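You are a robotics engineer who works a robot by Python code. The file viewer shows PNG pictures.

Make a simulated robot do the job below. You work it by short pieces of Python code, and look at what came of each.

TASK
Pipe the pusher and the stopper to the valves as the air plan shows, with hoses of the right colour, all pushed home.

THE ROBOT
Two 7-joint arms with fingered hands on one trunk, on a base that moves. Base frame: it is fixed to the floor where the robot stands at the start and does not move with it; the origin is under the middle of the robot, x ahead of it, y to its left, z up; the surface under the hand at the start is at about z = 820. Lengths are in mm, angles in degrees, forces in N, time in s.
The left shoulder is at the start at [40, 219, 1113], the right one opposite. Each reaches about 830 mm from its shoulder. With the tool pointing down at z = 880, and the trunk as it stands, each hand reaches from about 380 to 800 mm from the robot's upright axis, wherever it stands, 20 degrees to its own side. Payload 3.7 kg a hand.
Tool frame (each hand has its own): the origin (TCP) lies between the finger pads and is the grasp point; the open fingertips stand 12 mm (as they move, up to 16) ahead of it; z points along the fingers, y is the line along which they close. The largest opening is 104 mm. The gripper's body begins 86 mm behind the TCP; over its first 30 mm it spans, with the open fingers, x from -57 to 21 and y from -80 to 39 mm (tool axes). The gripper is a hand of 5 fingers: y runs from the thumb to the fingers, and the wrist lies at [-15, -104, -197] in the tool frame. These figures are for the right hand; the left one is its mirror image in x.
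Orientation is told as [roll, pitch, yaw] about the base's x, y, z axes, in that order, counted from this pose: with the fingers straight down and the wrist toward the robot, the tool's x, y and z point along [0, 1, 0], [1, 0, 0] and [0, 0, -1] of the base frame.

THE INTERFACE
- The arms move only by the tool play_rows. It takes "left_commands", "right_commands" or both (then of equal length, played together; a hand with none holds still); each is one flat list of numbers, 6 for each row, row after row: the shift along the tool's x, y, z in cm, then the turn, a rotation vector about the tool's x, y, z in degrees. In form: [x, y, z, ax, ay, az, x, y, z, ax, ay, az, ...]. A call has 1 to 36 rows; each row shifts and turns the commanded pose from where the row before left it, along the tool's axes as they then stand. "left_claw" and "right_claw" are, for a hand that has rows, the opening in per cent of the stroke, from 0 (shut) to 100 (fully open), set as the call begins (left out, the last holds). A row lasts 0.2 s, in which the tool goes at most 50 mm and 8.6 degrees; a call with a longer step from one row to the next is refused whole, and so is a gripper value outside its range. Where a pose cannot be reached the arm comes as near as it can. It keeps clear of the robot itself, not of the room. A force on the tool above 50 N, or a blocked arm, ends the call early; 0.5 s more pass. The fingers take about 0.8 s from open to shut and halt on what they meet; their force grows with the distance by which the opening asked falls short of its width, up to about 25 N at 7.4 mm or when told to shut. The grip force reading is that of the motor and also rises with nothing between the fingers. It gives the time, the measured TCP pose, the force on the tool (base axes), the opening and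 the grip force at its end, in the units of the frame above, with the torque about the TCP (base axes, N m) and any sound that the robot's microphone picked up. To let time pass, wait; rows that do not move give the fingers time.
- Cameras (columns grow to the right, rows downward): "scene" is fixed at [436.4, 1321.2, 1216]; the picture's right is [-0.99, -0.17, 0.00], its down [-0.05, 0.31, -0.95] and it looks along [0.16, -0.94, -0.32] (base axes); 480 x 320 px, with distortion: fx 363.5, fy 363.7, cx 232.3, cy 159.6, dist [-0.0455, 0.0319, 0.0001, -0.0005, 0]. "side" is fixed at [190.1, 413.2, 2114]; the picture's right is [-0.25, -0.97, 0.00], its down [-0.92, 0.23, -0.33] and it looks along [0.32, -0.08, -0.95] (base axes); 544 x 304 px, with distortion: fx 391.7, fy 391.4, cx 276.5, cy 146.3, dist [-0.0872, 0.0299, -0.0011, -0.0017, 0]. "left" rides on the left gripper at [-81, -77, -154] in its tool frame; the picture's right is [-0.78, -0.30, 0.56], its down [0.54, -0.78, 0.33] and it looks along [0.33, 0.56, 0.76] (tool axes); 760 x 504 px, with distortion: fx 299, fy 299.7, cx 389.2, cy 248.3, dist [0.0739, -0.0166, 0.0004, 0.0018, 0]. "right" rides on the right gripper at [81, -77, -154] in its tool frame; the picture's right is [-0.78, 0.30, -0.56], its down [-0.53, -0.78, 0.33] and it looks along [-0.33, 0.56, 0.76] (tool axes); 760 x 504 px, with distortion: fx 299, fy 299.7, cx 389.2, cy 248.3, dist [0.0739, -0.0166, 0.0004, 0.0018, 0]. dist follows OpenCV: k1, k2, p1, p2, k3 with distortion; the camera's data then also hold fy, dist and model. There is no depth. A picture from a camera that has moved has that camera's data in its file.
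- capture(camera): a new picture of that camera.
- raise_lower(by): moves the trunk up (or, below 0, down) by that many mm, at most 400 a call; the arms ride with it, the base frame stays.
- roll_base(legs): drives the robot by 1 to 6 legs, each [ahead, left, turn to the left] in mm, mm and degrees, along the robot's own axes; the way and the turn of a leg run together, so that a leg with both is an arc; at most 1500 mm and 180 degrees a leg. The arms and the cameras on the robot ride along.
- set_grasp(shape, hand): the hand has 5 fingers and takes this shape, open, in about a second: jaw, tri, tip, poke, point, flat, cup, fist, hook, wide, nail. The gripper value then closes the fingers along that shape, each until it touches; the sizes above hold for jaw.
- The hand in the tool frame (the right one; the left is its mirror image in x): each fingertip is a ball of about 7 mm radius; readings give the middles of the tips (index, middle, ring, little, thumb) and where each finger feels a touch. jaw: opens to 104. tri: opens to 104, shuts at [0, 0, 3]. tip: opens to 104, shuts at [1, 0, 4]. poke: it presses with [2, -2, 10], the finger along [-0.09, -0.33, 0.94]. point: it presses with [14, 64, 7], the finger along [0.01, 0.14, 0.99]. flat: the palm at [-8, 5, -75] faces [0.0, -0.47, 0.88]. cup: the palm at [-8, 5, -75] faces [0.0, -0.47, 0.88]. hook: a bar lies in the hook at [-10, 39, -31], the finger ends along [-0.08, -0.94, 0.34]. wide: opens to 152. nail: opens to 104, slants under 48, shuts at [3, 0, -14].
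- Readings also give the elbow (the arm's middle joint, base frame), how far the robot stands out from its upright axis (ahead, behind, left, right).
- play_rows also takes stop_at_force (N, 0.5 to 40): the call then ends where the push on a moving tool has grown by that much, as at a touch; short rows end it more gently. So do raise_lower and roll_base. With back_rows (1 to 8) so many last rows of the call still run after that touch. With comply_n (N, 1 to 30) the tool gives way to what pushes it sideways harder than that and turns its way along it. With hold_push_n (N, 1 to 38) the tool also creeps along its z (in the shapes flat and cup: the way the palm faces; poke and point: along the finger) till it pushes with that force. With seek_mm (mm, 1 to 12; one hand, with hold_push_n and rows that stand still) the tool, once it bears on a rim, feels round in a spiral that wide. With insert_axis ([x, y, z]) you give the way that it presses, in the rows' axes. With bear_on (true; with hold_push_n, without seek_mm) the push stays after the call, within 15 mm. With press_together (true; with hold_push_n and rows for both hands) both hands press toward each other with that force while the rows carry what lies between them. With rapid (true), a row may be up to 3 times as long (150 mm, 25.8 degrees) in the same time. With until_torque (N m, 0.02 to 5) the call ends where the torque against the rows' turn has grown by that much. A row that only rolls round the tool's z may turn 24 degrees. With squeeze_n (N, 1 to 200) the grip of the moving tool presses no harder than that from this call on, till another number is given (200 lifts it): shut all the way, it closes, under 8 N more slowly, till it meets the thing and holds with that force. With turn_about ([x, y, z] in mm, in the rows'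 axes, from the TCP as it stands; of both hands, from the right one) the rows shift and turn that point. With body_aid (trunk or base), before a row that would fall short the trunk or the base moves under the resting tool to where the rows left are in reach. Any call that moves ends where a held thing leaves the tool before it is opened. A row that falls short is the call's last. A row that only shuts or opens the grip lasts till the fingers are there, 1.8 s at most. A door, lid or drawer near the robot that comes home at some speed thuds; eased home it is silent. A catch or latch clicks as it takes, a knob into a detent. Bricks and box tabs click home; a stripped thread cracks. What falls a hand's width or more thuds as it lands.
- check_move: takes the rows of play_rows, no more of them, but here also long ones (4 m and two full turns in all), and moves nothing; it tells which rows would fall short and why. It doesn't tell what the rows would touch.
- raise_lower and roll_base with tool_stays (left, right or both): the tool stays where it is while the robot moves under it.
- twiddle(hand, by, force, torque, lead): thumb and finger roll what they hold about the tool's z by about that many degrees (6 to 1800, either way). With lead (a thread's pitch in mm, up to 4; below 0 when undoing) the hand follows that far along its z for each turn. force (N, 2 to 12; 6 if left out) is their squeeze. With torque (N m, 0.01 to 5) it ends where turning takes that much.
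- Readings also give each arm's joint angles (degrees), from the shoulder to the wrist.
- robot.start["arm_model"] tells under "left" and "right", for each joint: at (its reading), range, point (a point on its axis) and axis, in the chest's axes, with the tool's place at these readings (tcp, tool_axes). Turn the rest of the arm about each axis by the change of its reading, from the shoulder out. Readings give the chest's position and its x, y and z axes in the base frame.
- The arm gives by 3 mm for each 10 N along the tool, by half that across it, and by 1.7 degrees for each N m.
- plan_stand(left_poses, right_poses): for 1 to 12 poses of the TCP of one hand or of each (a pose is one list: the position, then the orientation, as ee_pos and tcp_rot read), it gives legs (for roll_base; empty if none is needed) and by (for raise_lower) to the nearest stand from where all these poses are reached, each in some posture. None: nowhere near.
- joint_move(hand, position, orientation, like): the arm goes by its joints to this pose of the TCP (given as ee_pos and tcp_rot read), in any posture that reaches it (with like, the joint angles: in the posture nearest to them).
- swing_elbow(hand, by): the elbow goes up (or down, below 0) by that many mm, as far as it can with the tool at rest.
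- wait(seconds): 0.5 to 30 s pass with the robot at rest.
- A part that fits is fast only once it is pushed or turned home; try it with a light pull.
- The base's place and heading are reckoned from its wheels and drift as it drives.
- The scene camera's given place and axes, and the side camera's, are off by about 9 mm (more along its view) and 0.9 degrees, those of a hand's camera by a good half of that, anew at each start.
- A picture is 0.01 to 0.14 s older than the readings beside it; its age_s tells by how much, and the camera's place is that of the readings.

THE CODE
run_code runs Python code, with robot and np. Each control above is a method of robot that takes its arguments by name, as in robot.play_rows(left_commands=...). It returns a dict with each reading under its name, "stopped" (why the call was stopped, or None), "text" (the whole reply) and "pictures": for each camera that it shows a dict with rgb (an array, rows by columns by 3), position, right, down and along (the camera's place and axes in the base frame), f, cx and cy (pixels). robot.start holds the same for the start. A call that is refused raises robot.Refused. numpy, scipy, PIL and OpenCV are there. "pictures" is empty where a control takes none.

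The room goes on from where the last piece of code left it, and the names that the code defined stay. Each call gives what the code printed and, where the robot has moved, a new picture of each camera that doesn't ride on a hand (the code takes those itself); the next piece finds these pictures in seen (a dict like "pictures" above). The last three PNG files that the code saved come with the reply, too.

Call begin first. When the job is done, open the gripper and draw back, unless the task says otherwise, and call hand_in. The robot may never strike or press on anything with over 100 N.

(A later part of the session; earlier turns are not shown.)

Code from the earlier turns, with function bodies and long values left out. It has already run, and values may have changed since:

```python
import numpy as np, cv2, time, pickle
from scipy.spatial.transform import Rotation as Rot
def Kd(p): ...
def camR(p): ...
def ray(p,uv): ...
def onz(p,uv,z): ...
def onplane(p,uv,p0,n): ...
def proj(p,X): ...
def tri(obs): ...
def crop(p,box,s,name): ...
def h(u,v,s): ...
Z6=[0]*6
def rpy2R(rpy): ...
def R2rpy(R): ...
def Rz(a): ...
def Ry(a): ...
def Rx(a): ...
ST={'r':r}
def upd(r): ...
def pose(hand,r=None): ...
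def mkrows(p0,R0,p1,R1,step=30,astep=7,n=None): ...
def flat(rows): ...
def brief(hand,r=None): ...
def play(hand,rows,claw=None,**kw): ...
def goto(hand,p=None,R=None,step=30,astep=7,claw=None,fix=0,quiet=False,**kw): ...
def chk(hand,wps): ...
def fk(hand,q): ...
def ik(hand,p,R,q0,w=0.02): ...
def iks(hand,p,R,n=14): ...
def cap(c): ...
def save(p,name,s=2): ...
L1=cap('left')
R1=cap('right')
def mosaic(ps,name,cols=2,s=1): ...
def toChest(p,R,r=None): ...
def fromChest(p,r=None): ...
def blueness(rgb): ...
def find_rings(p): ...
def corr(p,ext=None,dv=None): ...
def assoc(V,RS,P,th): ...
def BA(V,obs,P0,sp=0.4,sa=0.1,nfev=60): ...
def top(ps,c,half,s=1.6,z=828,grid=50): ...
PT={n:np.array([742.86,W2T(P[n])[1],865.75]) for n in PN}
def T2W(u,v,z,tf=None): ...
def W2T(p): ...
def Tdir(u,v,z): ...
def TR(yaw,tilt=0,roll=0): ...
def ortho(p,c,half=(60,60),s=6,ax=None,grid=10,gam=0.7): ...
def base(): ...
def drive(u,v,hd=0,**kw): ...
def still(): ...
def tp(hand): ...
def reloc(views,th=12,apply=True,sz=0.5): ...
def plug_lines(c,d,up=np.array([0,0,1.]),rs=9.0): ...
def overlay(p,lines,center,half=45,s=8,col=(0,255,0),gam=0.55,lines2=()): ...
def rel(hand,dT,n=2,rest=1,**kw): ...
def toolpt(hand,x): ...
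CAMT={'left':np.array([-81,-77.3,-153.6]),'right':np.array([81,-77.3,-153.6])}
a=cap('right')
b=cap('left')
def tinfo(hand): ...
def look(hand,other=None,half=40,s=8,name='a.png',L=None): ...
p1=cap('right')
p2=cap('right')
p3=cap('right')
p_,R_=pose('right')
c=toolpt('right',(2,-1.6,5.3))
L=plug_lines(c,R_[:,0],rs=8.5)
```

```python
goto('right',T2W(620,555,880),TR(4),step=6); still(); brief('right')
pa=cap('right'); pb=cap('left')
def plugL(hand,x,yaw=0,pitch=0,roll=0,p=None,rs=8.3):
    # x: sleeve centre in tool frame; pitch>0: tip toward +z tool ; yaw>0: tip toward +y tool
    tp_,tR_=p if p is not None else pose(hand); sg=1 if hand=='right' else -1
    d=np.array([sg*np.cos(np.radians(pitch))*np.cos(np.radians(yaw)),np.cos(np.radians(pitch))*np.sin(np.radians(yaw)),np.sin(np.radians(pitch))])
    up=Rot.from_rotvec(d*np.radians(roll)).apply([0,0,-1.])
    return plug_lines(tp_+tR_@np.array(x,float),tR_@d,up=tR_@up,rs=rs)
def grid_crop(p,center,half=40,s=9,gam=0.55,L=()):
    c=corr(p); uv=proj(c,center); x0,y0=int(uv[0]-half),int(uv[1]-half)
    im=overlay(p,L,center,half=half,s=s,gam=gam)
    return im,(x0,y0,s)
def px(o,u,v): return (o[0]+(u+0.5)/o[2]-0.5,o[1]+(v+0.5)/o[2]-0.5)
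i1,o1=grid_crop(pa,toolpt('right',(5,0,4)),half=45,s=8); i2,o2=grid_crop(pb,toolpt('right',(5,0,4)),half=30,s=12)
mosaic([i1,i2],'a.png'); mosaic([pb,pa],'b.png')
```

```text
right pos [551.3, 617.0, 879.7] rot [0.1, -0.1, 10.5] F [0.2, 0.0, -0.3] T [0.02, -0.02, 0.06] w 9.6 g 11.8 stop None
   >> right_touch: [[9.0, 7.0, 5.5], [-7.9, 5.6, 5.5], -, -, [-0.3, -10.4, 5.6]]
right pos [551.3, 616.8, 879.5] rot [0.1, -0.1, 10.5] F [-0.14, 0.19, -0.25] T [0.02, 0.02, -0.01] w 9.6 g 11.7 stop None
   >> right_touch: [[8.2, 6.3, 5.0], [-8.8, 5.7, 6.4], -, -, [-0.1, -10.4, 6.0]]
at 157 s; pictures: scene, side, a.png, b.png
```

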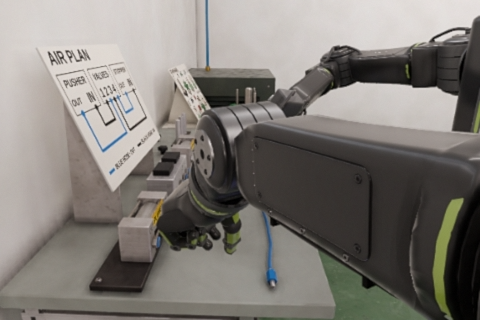

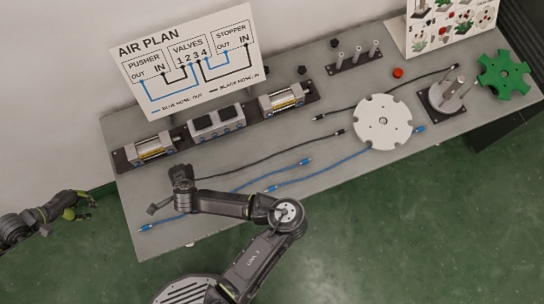

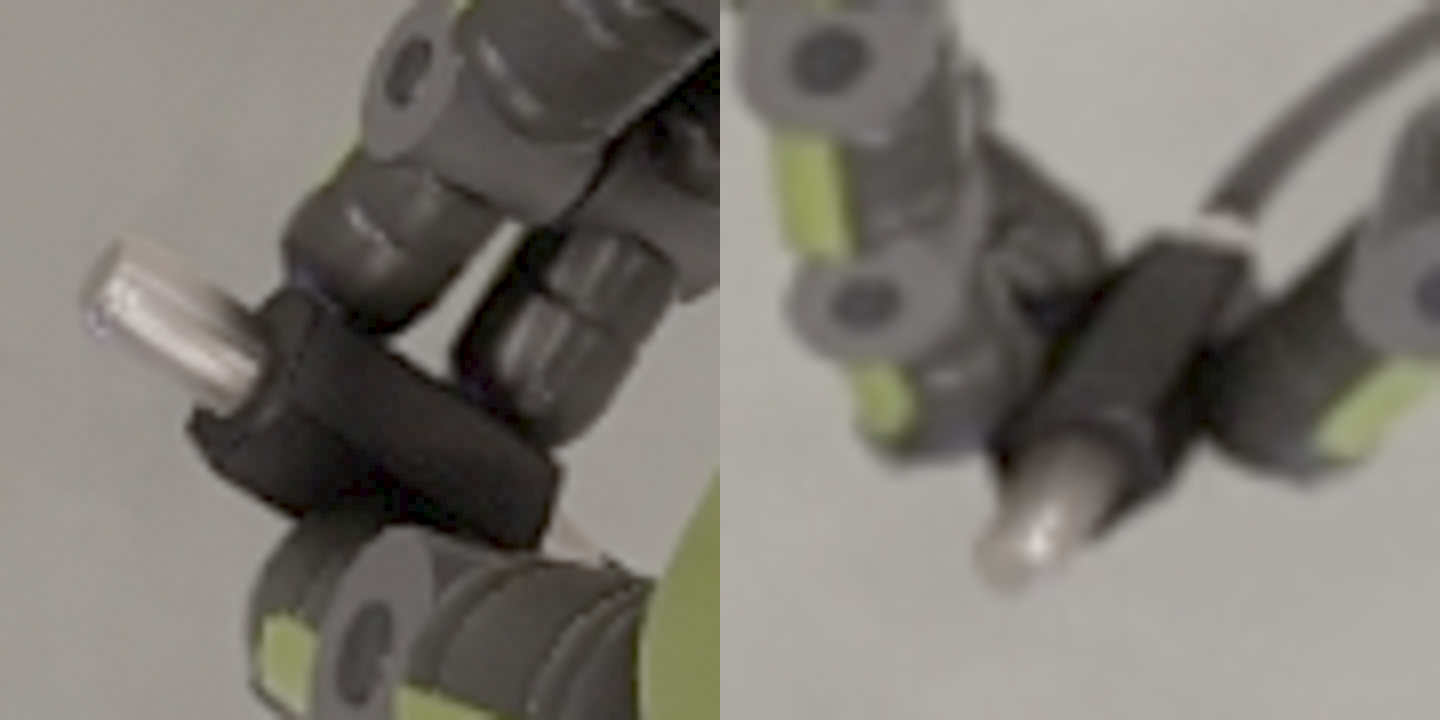

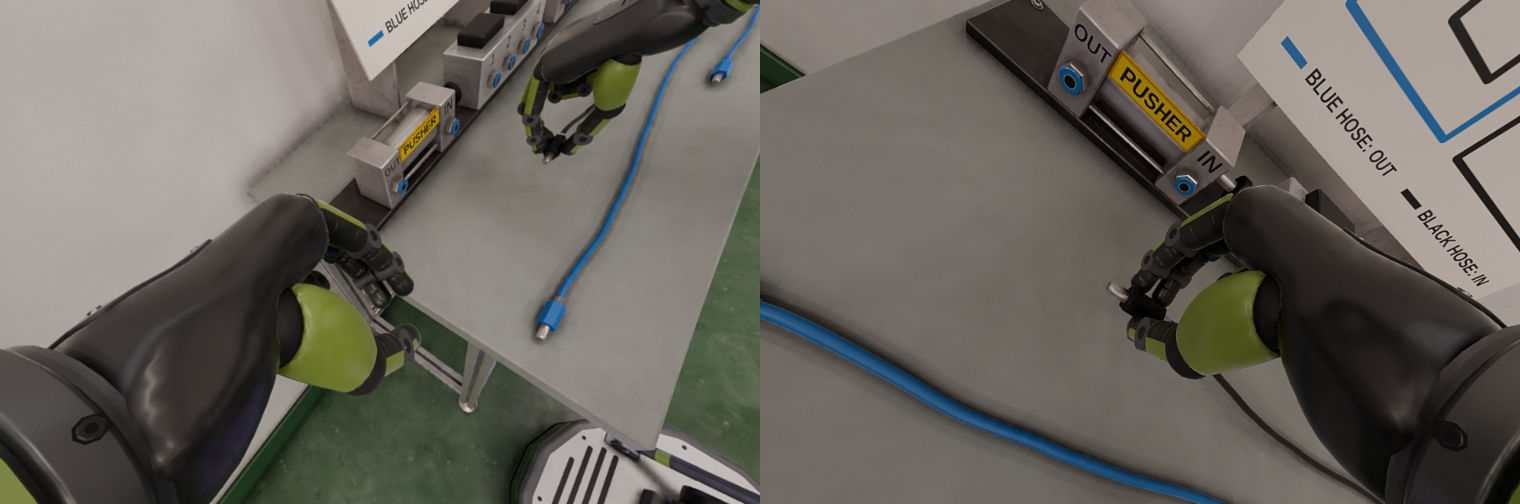

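```python
def intool(hand,X,p=None):
    p_,R_=p if p is not None else pose(hand); return R_.T@(np.asarray(X)-p_)
for n,(u1,u2) in dict(tip=((97,283),(285,567)),base=((238,367),(358,463)),back=((595,578),(502,240))).items():
    X,e=tri([(corr(pa),px(o1,*u1)),(corr(pb),px(o2,*u2))]); print(n,intool('right',X),e)
r=goto('right',T2W(650,558,885),TR(-90,0,10),step=10,astep=4); still(); brief('right')
pa=cap('right'); pb=cap('left')
i1,o1=grid_crop(pa,toolpt('right',(5,0,4)),half=45,s=8); i2,o2=grid_crop(pb,toolpt('right',(5,0,4)),half=36,s=10)
mosaic([i1,i2],'a.png'); mosaic([pb,pa],'b.png')
```

```text
tip [25.9 -2.1  9.5] [0.8, 0.8]
base [13.4 -3.3  7.1] [0.7, 0.7]
back [-24.1  -3.    9.4] [0.5, 0.5]
right pos [578.0, 623.8, 885.3] rot [-0.1, 9.7, -83.2] F [-0.8, -1.2, 0.0] T [0.0, 0.0, 0.01] w 7.1 g 11.7 stop None
   >> right_touch: [[8.1, 2.6, 6.4], [-7.8, 7.3, 10.0], -, -, [-0.2, -6.9, 5.0]]
right pos [577.9, 623.8, 885.3] rot [-0.3, 9.6, -83.0] F [0.36, -0.23, -0.33] T [-0.01, 0.01, 0.05] w 7.1 g 12.0 stop None
   >> right_touch: [[8.3, 2.8, 6.1], [-8.1, 6.6, 10.0], -, -, [0.0, -6.9, 5.1]]
at 162 s; pictures: scene, side, a.png, b.png
```

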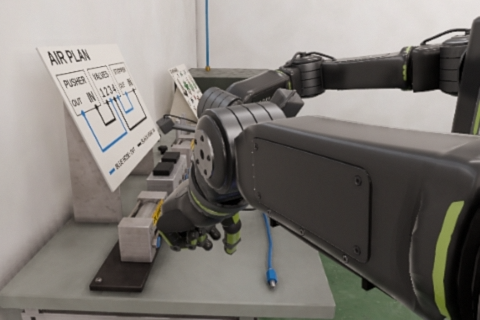

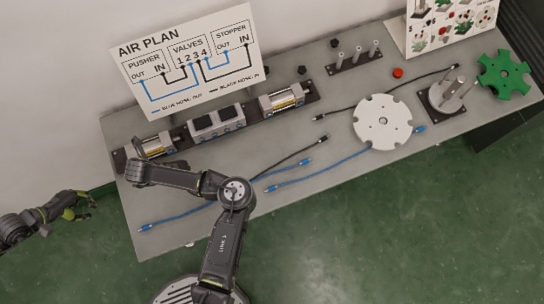

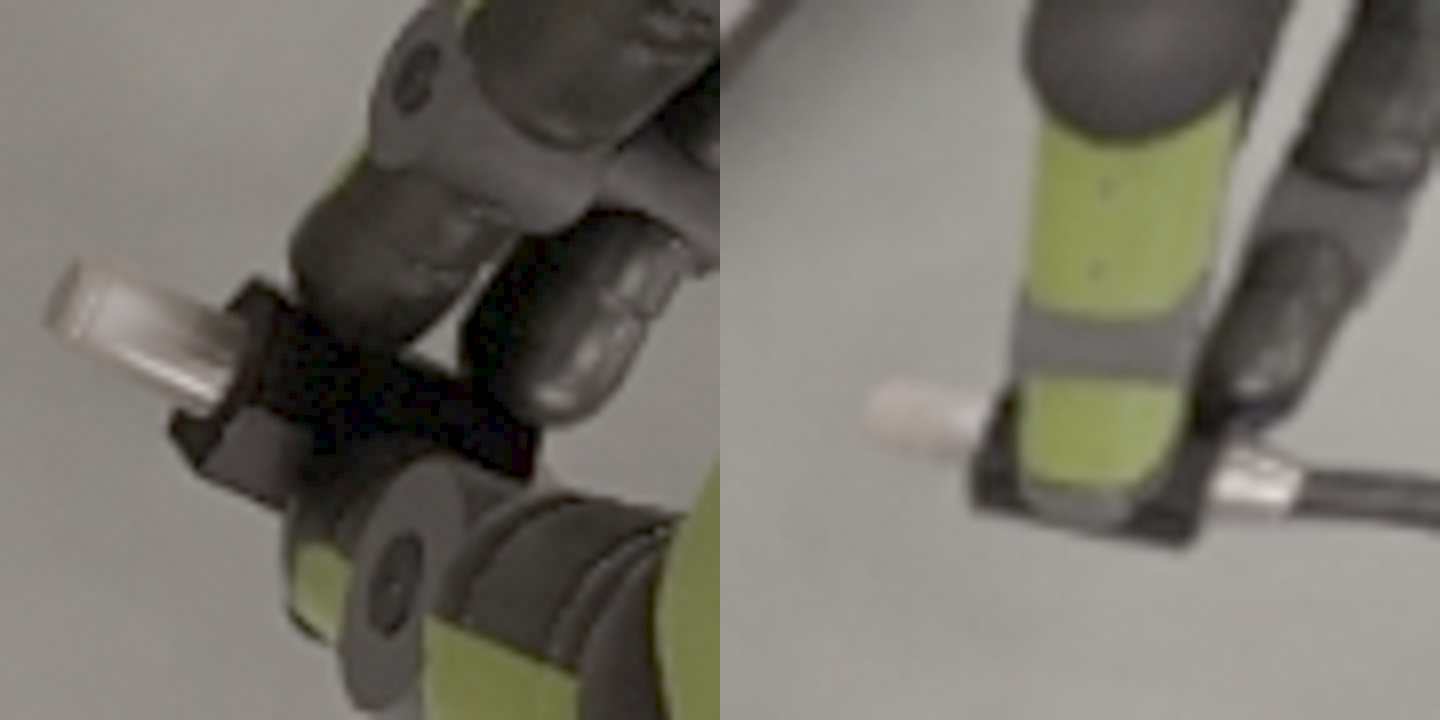

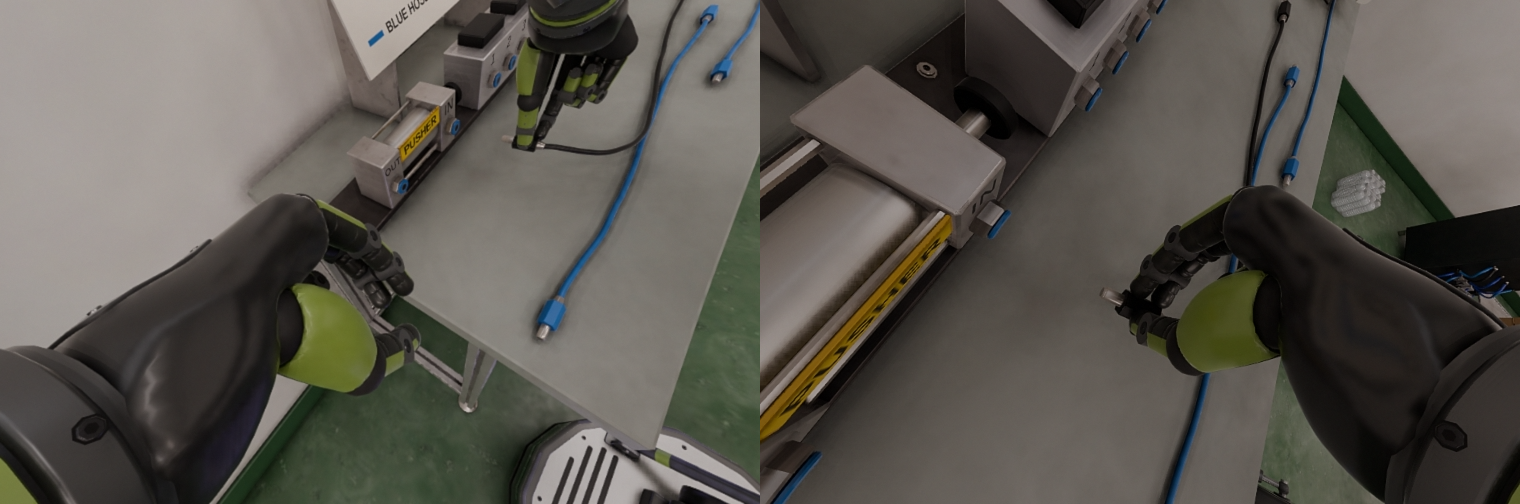

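```python
tinfo('right')
CAMR={'left':L1['tR'].T@camR(L1),'right':R1['tR'].T@camR(R1)}
def viewinfo(hand,t,R,X):
    c=t+R@CAMT[hand]; d=(R@CAMR[hand]).T@(X-c); w=t+R@np.array([15 if hand=='left' else -15,-104,-197.])
    print('cam',W2T(c),'wrist',W2T(w),'px',round(389+299*d[0]/d[2]),round(248+299*d[1]/d[2]),'dist',round(np.linalg.norm(d)))
for t,o in [((690,790,910),(-60,0,-30)),((680,780,910),(-50,-10,-30)),((700,800,920),(-60,-10,-25)),((720,810,930),(-65,0,-30))]:
    viewinfo('left',T2W(*t),TR(*o),T2W(720,558,866))
chk('left',[(T2W(700,800,920),TR(-60,-10,-25))])
```

```text
T [649.5 557.5 885.3] tips [[8.0, 8.4, 4.4], [-8.7, 10.7, 3.0], [-0.1, -11.9, 3.0]]
cam [ 548.   874.  1004.4] wrist [ 608.7  960.8 1028.6] px 474 170 dist 385
cam [ 539.   849.4 1017. ] wrist [ 585.9  947.2 1024.2] px 496 180 dist 375
cam [ 579.5  886.3 1039. ] wrist [ 644.3  972.8 1049.9] px 478 171 dist 397
cam [ 585.8  906.  1024.4] wrist [ 653.9  987.2 1048.6] px 492 171 dist 405
left hand would fall short: row 2, 3 (row 2: joint 7 at its end (1 is at the shoulder); short by 9.0 mm and 3.0 degrees; another posture of the arm reaches the last pose; with body_aid the robot looks for a place from which the rows are in reach)
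left fingertips at the last pose, as now bent (base frame): [[602.0, 853.0, 925.0], [617.0, 863.0, 922.0], [609.0, 913.0, 963.0], [616.0, 923.0, 967.0], [591.0, 879.0, 912.0]]
at 162 s; pictures: scene, side
```

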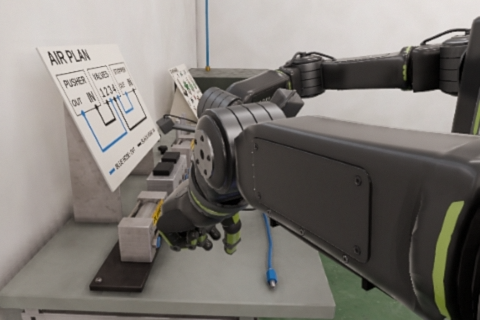

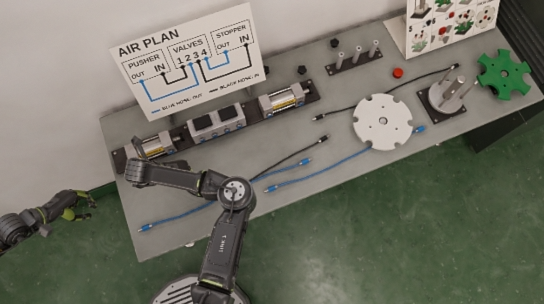

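```python
t,o=(680,740,900),(-45,-10,-25)
viewinfo('left',T2W(*t),TR(*o),T2W(720,558,866))
chk('left',[(T2W(*t),TR(*o))])
goto('left',T2W(*t),TR(*o),step=15)
goto('right',T2W(690,558,874),TR(-90,0,10),step=5); still(); brief('right')
pa=cap('right'); pb=cap('left')
def portL(n,ext=40):
    c=T2W(*PT[n]); d=Tdir(1,0,0); e=Tdir(0,1,0); f=np.array([0,0,1.]); t=np.linspace(0,2*np.pi,25)
    return [c+4.5*(np.cos(t)[:,None]*e+np.sin(t)[:,None]*f),np.array([c,c-ext*d])]
def both(hand,other,n,L=(),ps=None,name='a.png',h1=55,h2=36,W=720,off=14):
    ps=ps or [cap(hand),cap(other)]; sg=1 if hand=='right' else -1
    cc=toolpt(hand,(sg*off,0,5),) ; ims=[];os_=[]
    for p,hf in zip(ps,(h1,h2)):
        s=W//(2*hf); im=overlay(p,L,cc,half=hf,s=s,lines2=portL(n) if n else ())
        uv=proj(corr(p),cc); os_.append((int(uv[0]-hf),int(uv[1]-hf),s)); ims.append(np.pad(im,((0,W-im.shape[0]),(0,W-im.shape[1]),(0,0))))
    mosaic(ims,name,cols=len(ims)); return ps,os_
ps,os_=both('right','left','PI',ps=[pa,pb],h1=60,h2=40,off=22); mosaic([pb,pa],'b.png')
```

```text
cam [ 541.2  792.1 1019. ] wrist [ 581.5  892.5 1029.9] px 485 178 dist 332
every row is in reach
left fingertips at the last pose, as now bent (base frame): [[593.0, 792.0, 905.0], [605.0, 805.0, 902.0], [584.0, 852.0, 943.0], [589.0, 863.0, 947.0], [576.0, 814.0, 892.0]]
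left pos [579.6, 817.4, 908.6] rot [-12.9, -21.8, -32.6] F [-0.4, -1.4, 0.2] T [-0.01, -0.02, 0.02] w 17.3 g 0.0 stop stopped in row 9 (right hand): the held thing left the tool; the commanded pose is now the measured one
   >> stopped in row 9 (right hand): the held thing left the tool; the commanded pose is now the measured one
right pos [616.3, 627.8, 873.4] rot [0.1, 9.7, -83.4] F [0.4, 0.0, 0.8] T [-0.02, -0.05, -0.03] w 0.0 g 12.0 stop None
right pos [616.0, 627.8, 873.5] rot [0.2, 9.7, -83.4] F [-0.25, 0.08, 0.04] T [0.03, 0.01, 0.0] w 0.0 g 11.9 stop None
at 167 s; pictures: scene, side, a.png, b.png
```

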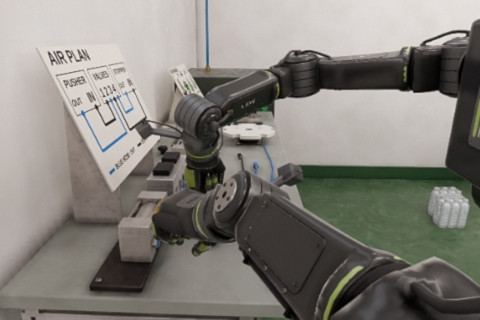

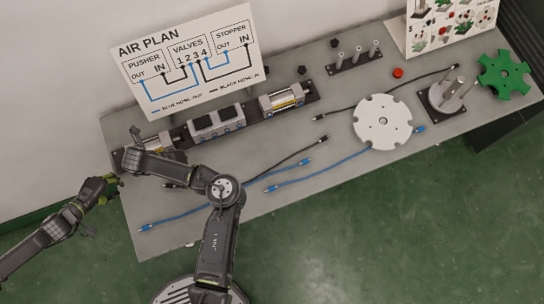

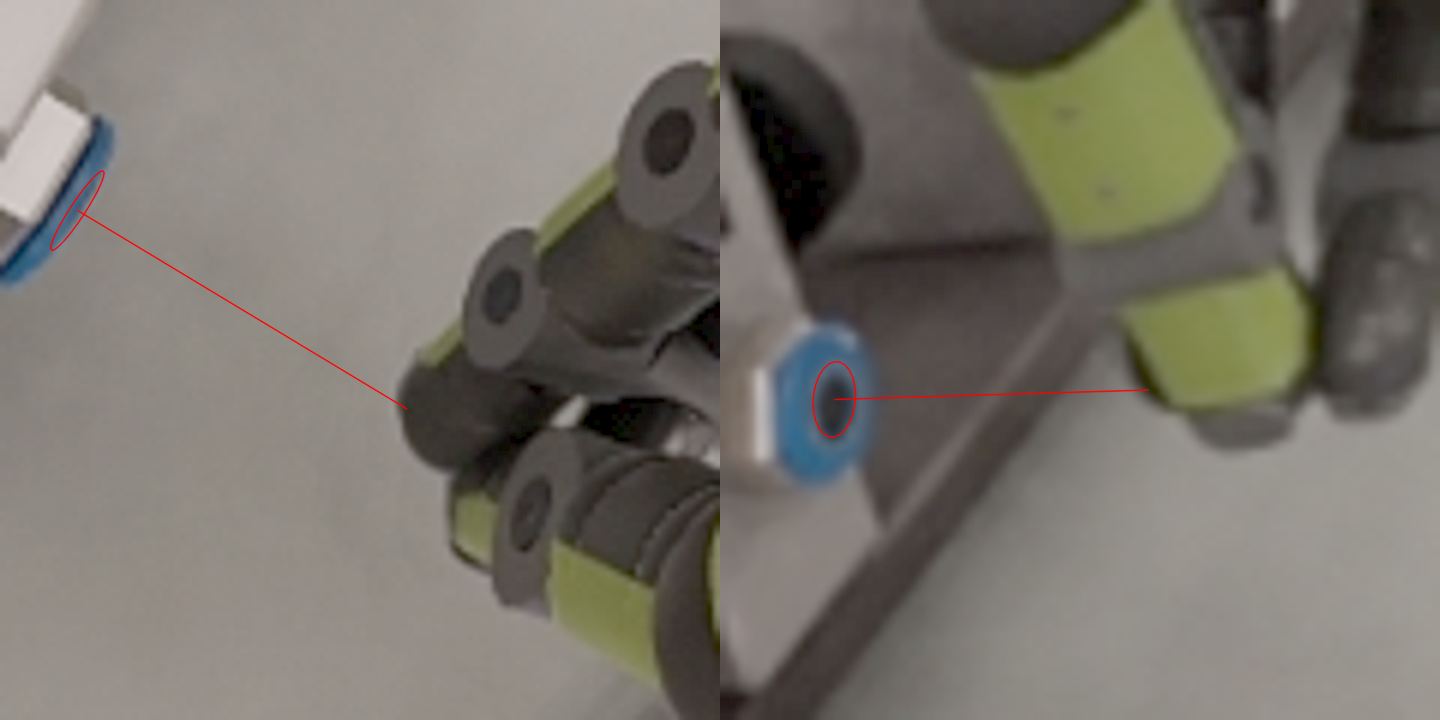

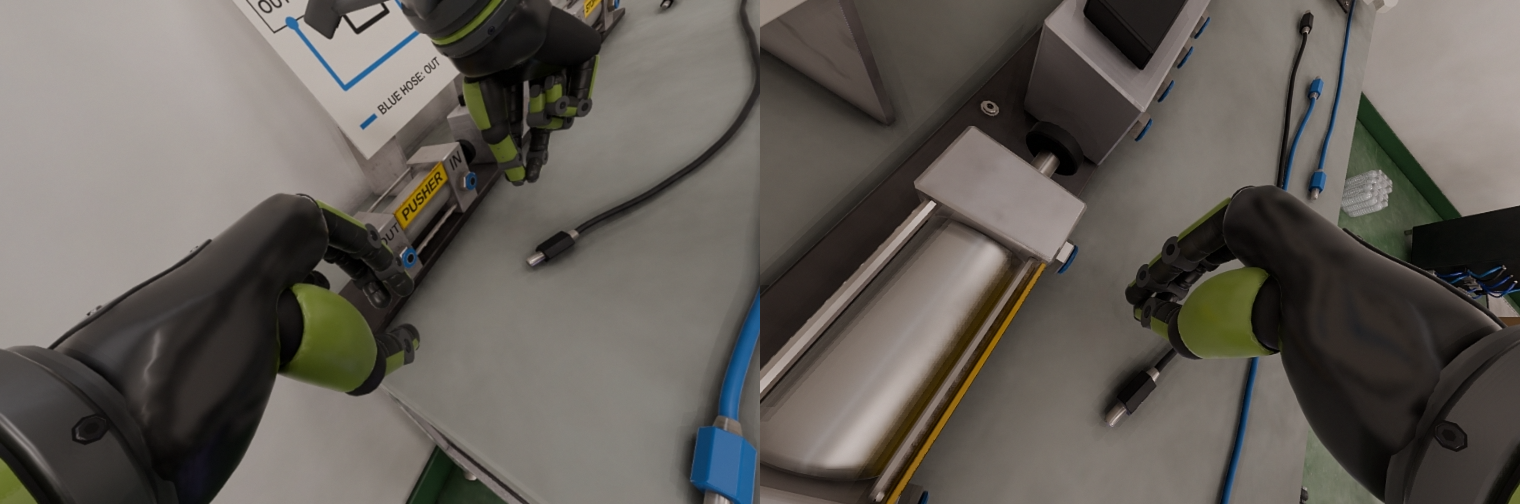

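```python
pa0,pb0=pa,pb
goto('left',T2W(640,860,950),TR(-40,-15,-15))
goto('right',T2W(650,570,930),TR(-20),claw=30)
upd(robot.set_grasp(shape='nail',hand='right')); r=play('right',[Z6]*4,claw=27)
still(); pa=cap('right'); pb=cap('left')
X,e=tri([(corr(pa0),(376,390)),(corr(pb0),(556,246))]); print(W2T(X),e)
cT=W2T(X)
mosaic([ortho(p,T2W(cT[0],cT[1],827),half=(50,40),s=7) for p in [pa0,pb0,pa,pb]],'a.png')
```

```text
left pos [532.7, 923.9, 949.4] rot [-15.4, -14.6, -29.5] F [0.3, 1.2, 0.0] T [0.02, -0.01, 0.0] w 17.3 g 0.0 stop None
right pos [577.2, 636.2, 929.5] rot [0.3, -0.1, -13.0] F [-0.2, -0.3, 0.0] T [0.04, 0.02, -0.01] w 32.5 g 0.1 stop None
[647.6 604.  825.5] [0.4, 0.4]
at 175 s; pictures: scene, side, a.png
```

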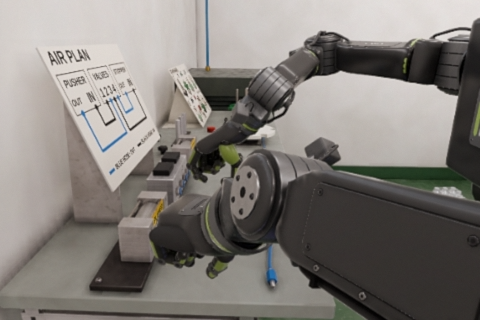

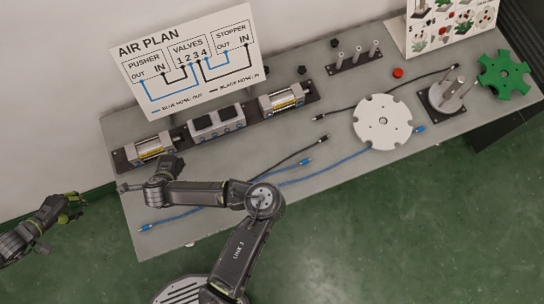

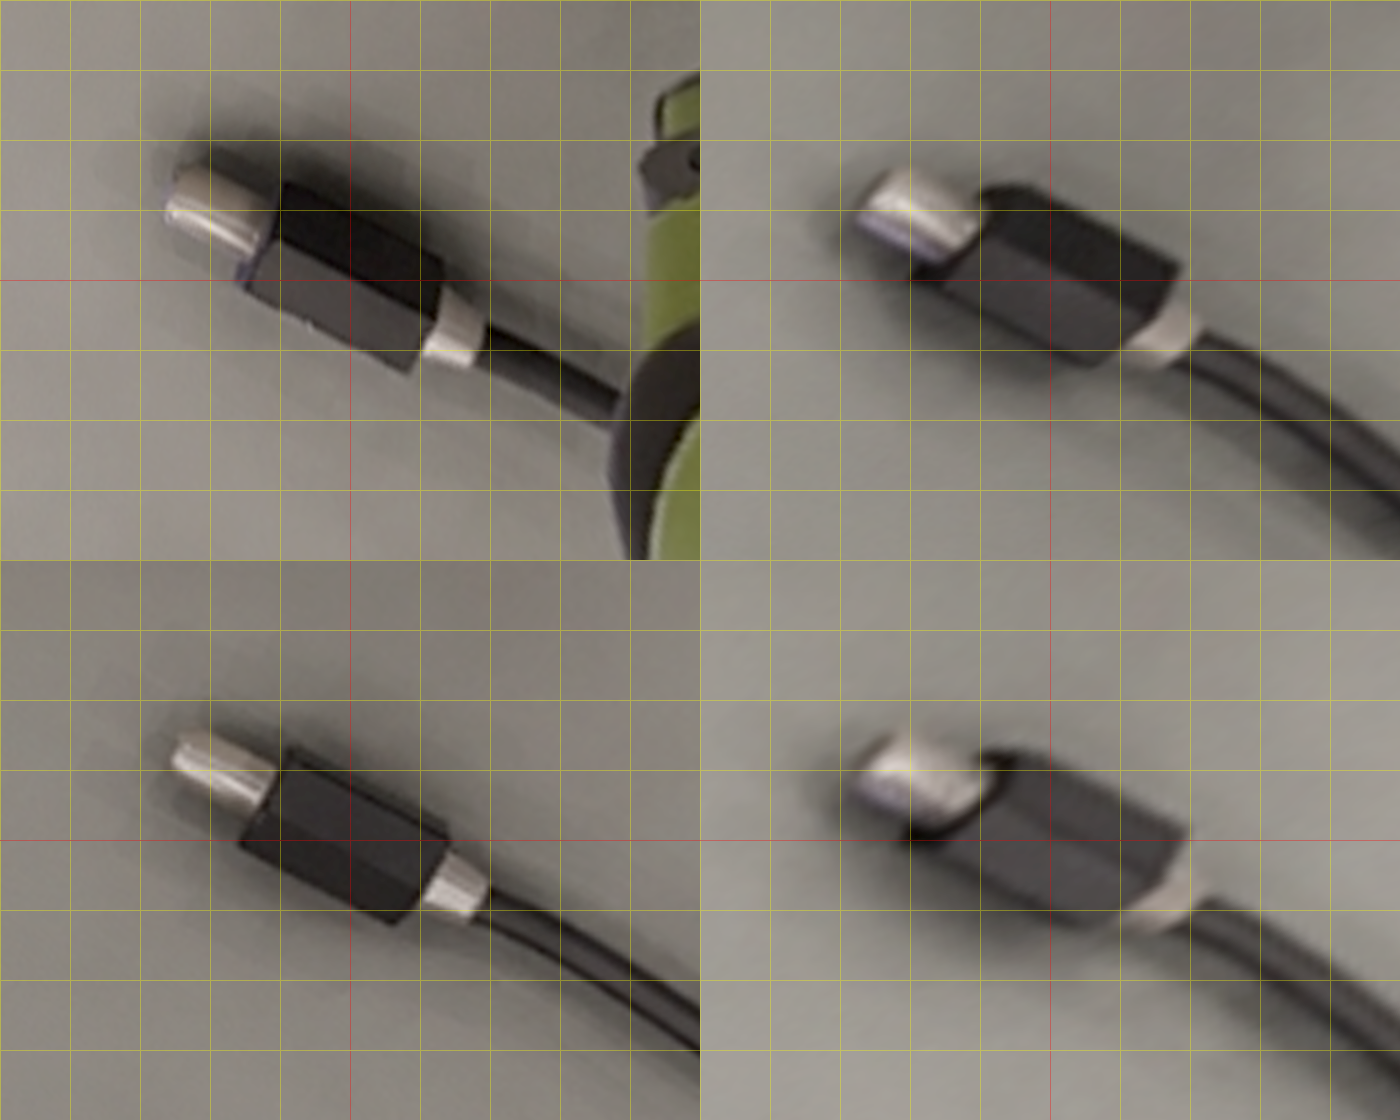

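```python
def nailpose(hand,u,v,z,yaw,back=0):
    R=TR(yaw); sg=1 if hand=='right' else -1
    return T2W(u,v,z)-R[:,0]*sg*(2.5+back)+R[:,1]*0.5,R
p,R=nailpose('right',648.2,605,845,-27); goto('right',p,R,fix=1)
p,R=nailpose('right',648.2,605,821,-27); r=goto('right',p,R,step=4,stop_at_force=4); tinfo('right')
r=play('right',[Z6]*8,hold_push_n=3); brief('right'); tinfo('right')
ps=look('right','left',half=45,s=8)
```

```text
right pos [569.4, 668.7, 844.8] rot [0.0, 0.0, -20.2] F [-0.5, -0.2, 0.4] T [0.02, -0.02, -0.02] w 28.8 g 0.1 stop None
right pos [572.6, 668.4, 820.6] rot [0.0, -0.1, -20.2] F [0.3, 0.5, -0.1] T [0.02, 0.02, -0.03] w 28.8 g 0.0 stop None
  T [649.4 602.5 820.6] tips [[2.4, 21.9, -13.8], [-9.4, -4.4, -46.8], [2.7, -21.5, -15.2]]
right pos [573.1, 668.9, 812.0] rot [0.0, -0.1, -20.2] F [0.1, -0.01, 0.13] T [0.01, -0.01, 0.03] w 28.7 g 0.1 stop None
   >> right_touch: [[6.2, 17.9, -7.0], -, -, -, [2.1, -22.2, -6.7]]
  T [650.  602.9 812. ] tips [[2.4, 21.9, -13.8], [-9.4, -4.4, -46.8], [2.7, -21.5, -15.2]]
at 181 s; pictures: scene, side, a.png
```

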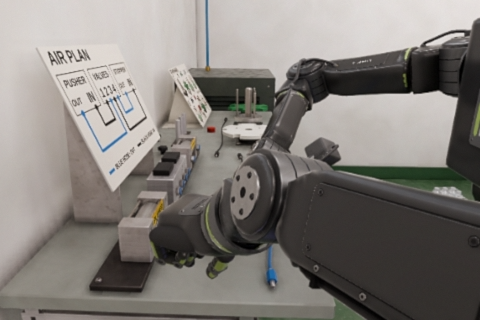

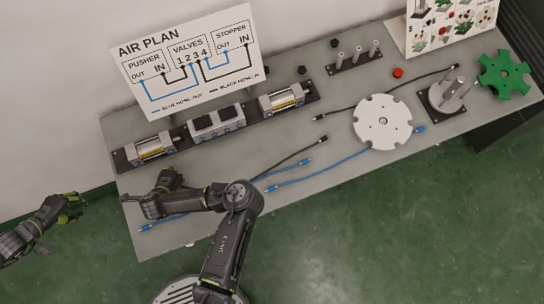

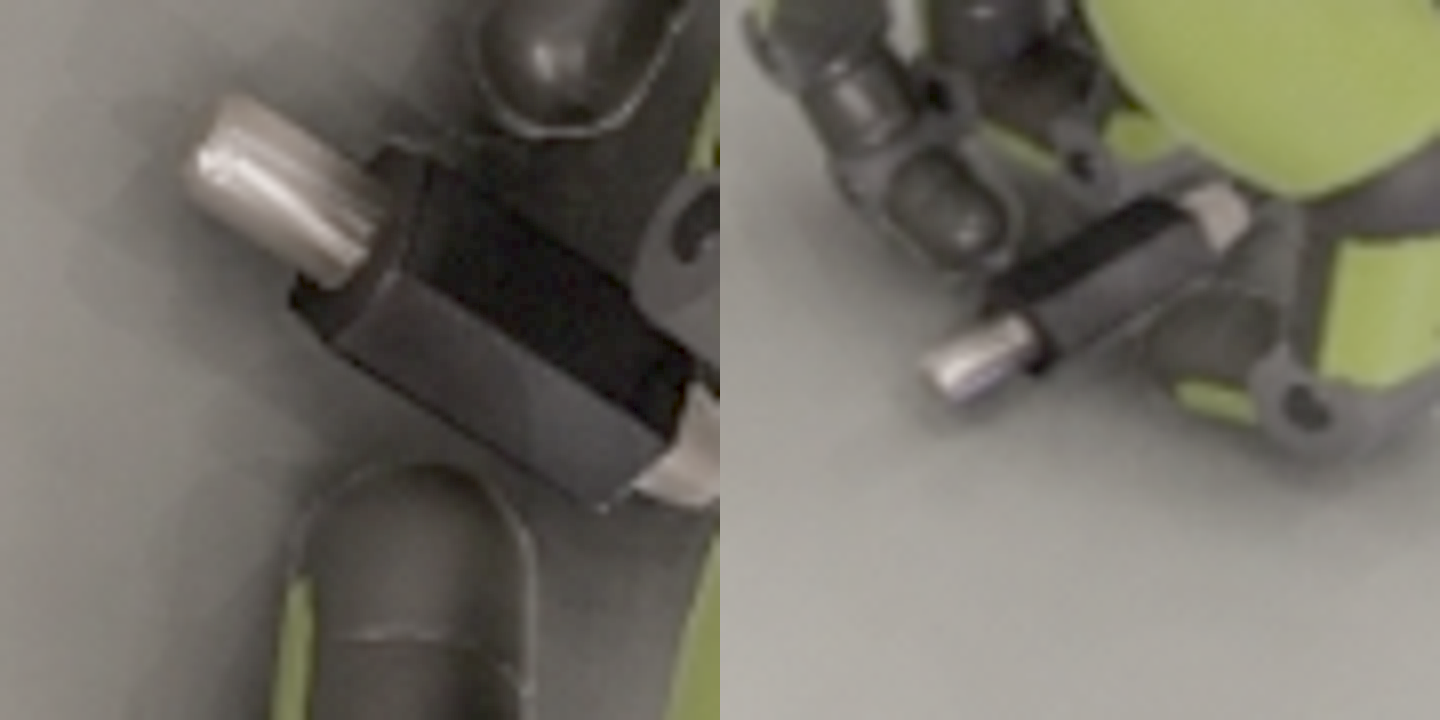

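```python
def look(hand,other=None,half=45,s=8,name='a.png',L=None,z=-12):
    ims=[];ps=[]; sg=1 if hand=='right' else -1
    for hh in [hand]+([other] if other else []):
        p=cap(hh); ps.append(p); ims.append(overlay(p,L or [],toolpt(hand,(5*sg,0,z)),half=half,s=s))
    mosaic(ims,name,cols=len(ims)); return ps
r=play('right',[Z6]*3,hold_push_n=3); brief('right'); tinfo('right')
r=play('right',[Z6]*7,claw=0,hold_push_n=3,squeeze_n=5); brief('right'); tinfo('right')
look('right','left')
r=play('right',[[0,0,-0.3,0,0,0]]*5+[Z6]*2); brief('right'); tinfo('right')
ps=look('right','left',name='b.png')
```

```text
right pos [573.0, 669.1, 812.2] rot [0.1, -0.1, -20.7] F [0.46, -0.16, 2.94] T [0.0, -0.04, 0.0] w 28.3 g 0.1 stop None
   >> right_touch: [[5.7, 16.6, -6.3], -, -, -, -]
  T [649.9 603.1 812.2] tips [[2.1, 20.9, -14.0], [-9.4, -4.4, -46.8], [2.7, -21.5, -15.2]]
right pos [572.4, 668.2, 812.7] rot [0.0, -0.1, -20.7] F [0.07, -0.38, 2.73] T [0.0, -0.05, -0.03] w 13.7 g 4.8 stop None
   >> right_touch: [[4.1, 11.0, -12.9], -, -, -, [3.7, -10.3, -14.0]]
  T [649.2 602.3 812.7] tips [[4.4, 13.2, -13.6], [-10.2, -2.9, -57.5], [3.8, -14.6, -16.2]]
right pos [572.1, 667.9, 825.2] rot [-0.1, -0.1, -20.7] F [-0.23, 0.03, 0.77] T [-0.01, 0.02, -0.01] w 13.5 g 4.8 stop None
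   >> right_touch: [[3.6, 7.2, -15.1], -, -, -, [3.0, -9.3, -13.5]]
  T [648.9 602.  825.2] tips [[4.4, 13.2, -13.6], [-10.2, -2.9, -57.5], [3.0, -14.1, -15.1]]
at 185 s; pictures: scene, side, a.png, b.png
```

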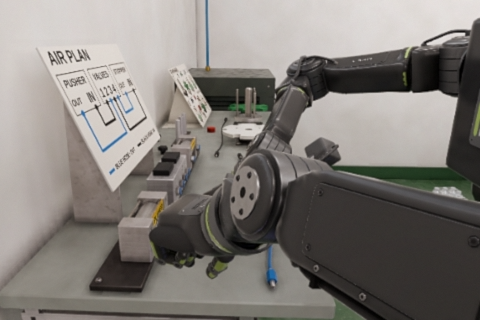

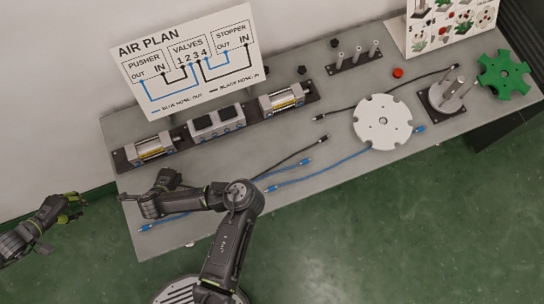

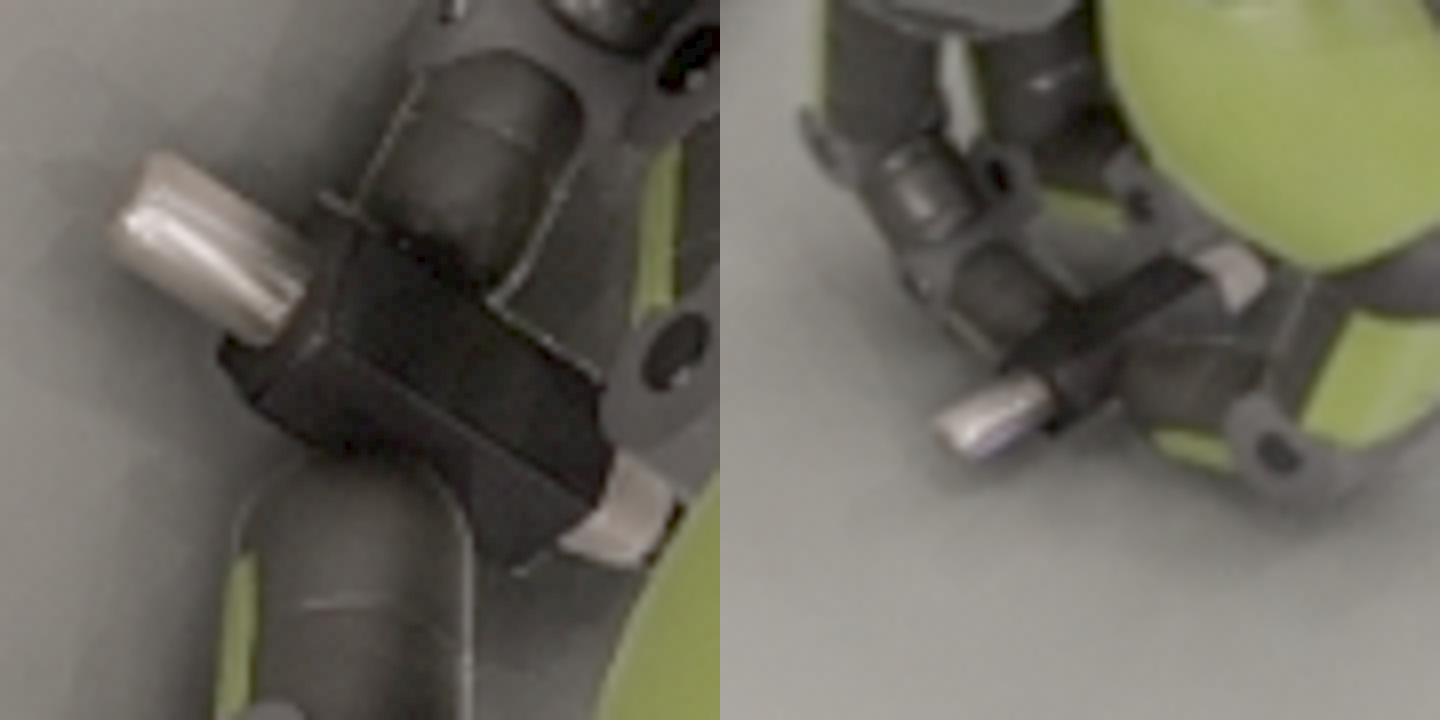

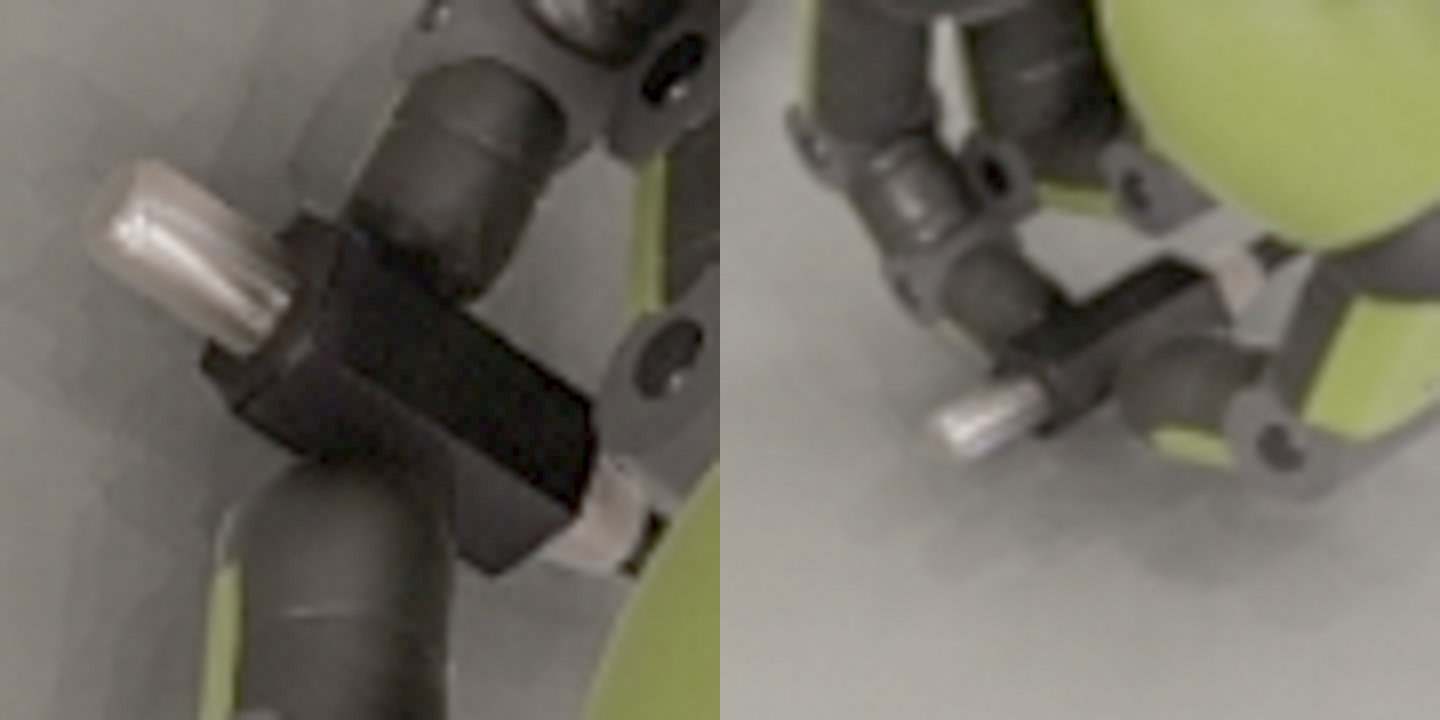

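```python
ims=[]
for sq in [10,16,24]:
    r=play('right',[Z6]*5,claw=0,squeeze_n=sq)
    if r['stopped']: brief('right'); break
    r=upd(robot.wait(seconds=3)); brief('right'); tinfo('right')
    ims.append(overlay(cap('right'),[],toolpt('right',(5,0,-12)),half=45,s=5))
mosaic(ims,'a.png',cols=3)
```

```text
right pos [572.1, 668.0, 825.1] rot [-0.1, -0.1, -20.7] F [-0.03, -0.07, -0.18] T [-0.02, -0.01, 0.01] w 10.3 g 10.5 stop None
   >> right_touch: [[2.9, 7.5, -15.0], -, -, -, [3.0, -9.0, -13.1]]
  T [648.9 602.1 825.1] tips [[3.8, 11.1, -14.1], [-8.8, -3.0, -59.0], [2.8, -14.2, -15.0]]
right pos [572.1, 668.0, 825.1] rot [-0.1, -0.1, -20.7] F [0.06, 0.25, -0.1] T [0.03, 0.02, 0.02] w 8.9 g 16.1 stop None
   >> right_touch: [[3.4, 6.8, -15.3], -, -, -, [3.5, -8.4, -12.7]]
  T [648.9 602.1 825.1] tips [[3.8, 11.1, -14.1], [-8.8, -3.0, -59.0], [2.8, -14.2, -15.0]]
right pos [572.1, 668.0, 825.1] rot [-0.1, -0.1, -20.7] F [-0.06, 0.02, -0.2] T [0.02, 0.02, 0.0] w 8.7 g 24.9 stop None
   >> right_touch: [[3.3, 7.0, -14.3], -, -, -, [2.7, -8.9, -13.6]]
  T [648.9 602.1 825.1] tips [[3.9, 11.5, -14.3], [-8.8, -3.0, -59.0], [2.8, -14.2, -15.0]]
at 197 s; pictures: scene, side, a.png
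```

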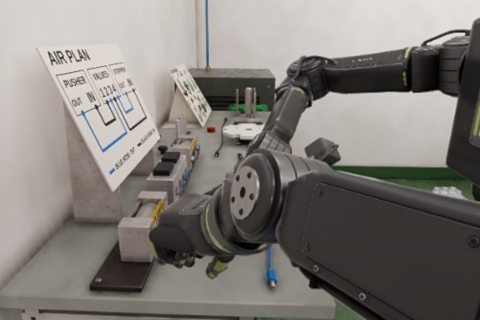

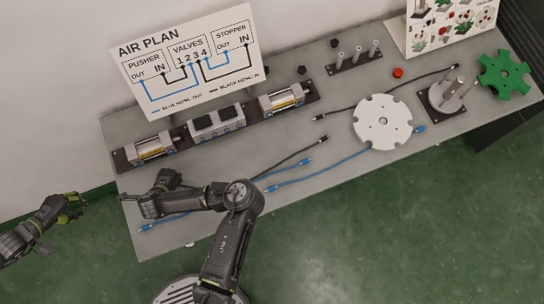

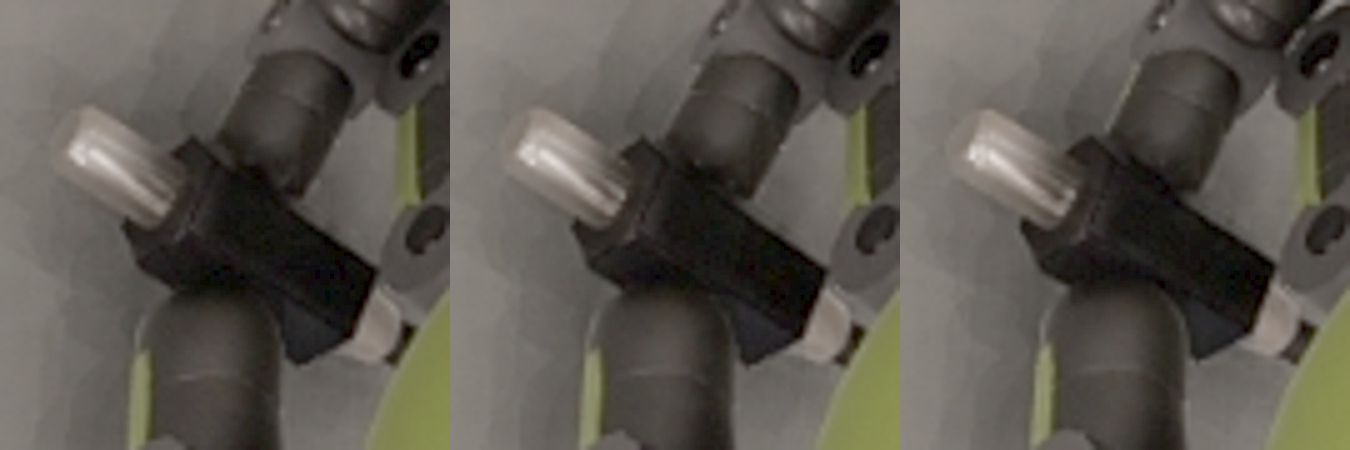

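```python
r=goto('right',T2W(660,565,835),TR(-90,0,0),step=8,astep=3.5)
if not r['stopped']:
    r=upd(robot.wait(seconds=2)); brief('right'); tinfo('right'); print(r['right_joint angles'])
ps=look('right','left'); mosaic(ps[::-1],'b.png')
```

```text
right pos [588.0, 632.4, 836.1] rot [-0.1, 0.1, -83.0] F [0.3, 0.3, -1.1] T [-0.02, 0.03, 0.04] w 8.2 g 23.9 stop None
   >> right_touch: [[4.8, 7.0, -14.2], -, -, -, [2.9, -9.3, -14.6]]
right pos [588.0, 632.2, 836.0] rot [-0.1, 0.1, -83.0] F [0.11, 0.08, -0.04] T [0.01, -0.01, 0.0] w 8.2 g 24.2 stop None
   >> right_touch: [[3.4, 7.0, -14.2], -, -, -, [2.9, -8.9, -14.4]]
  T [660.5 564.7 836. ] tips [[4.3, 10.0, -13.5], [-8.8, -3.0, -59.0], [3.4, -13.4, -15.7]]
[80.0, 28.7, -100.9, 83.8, -117.0, 104.9, -32.6]
at 204 s; pictures: scene, side, a.png, b.png
```

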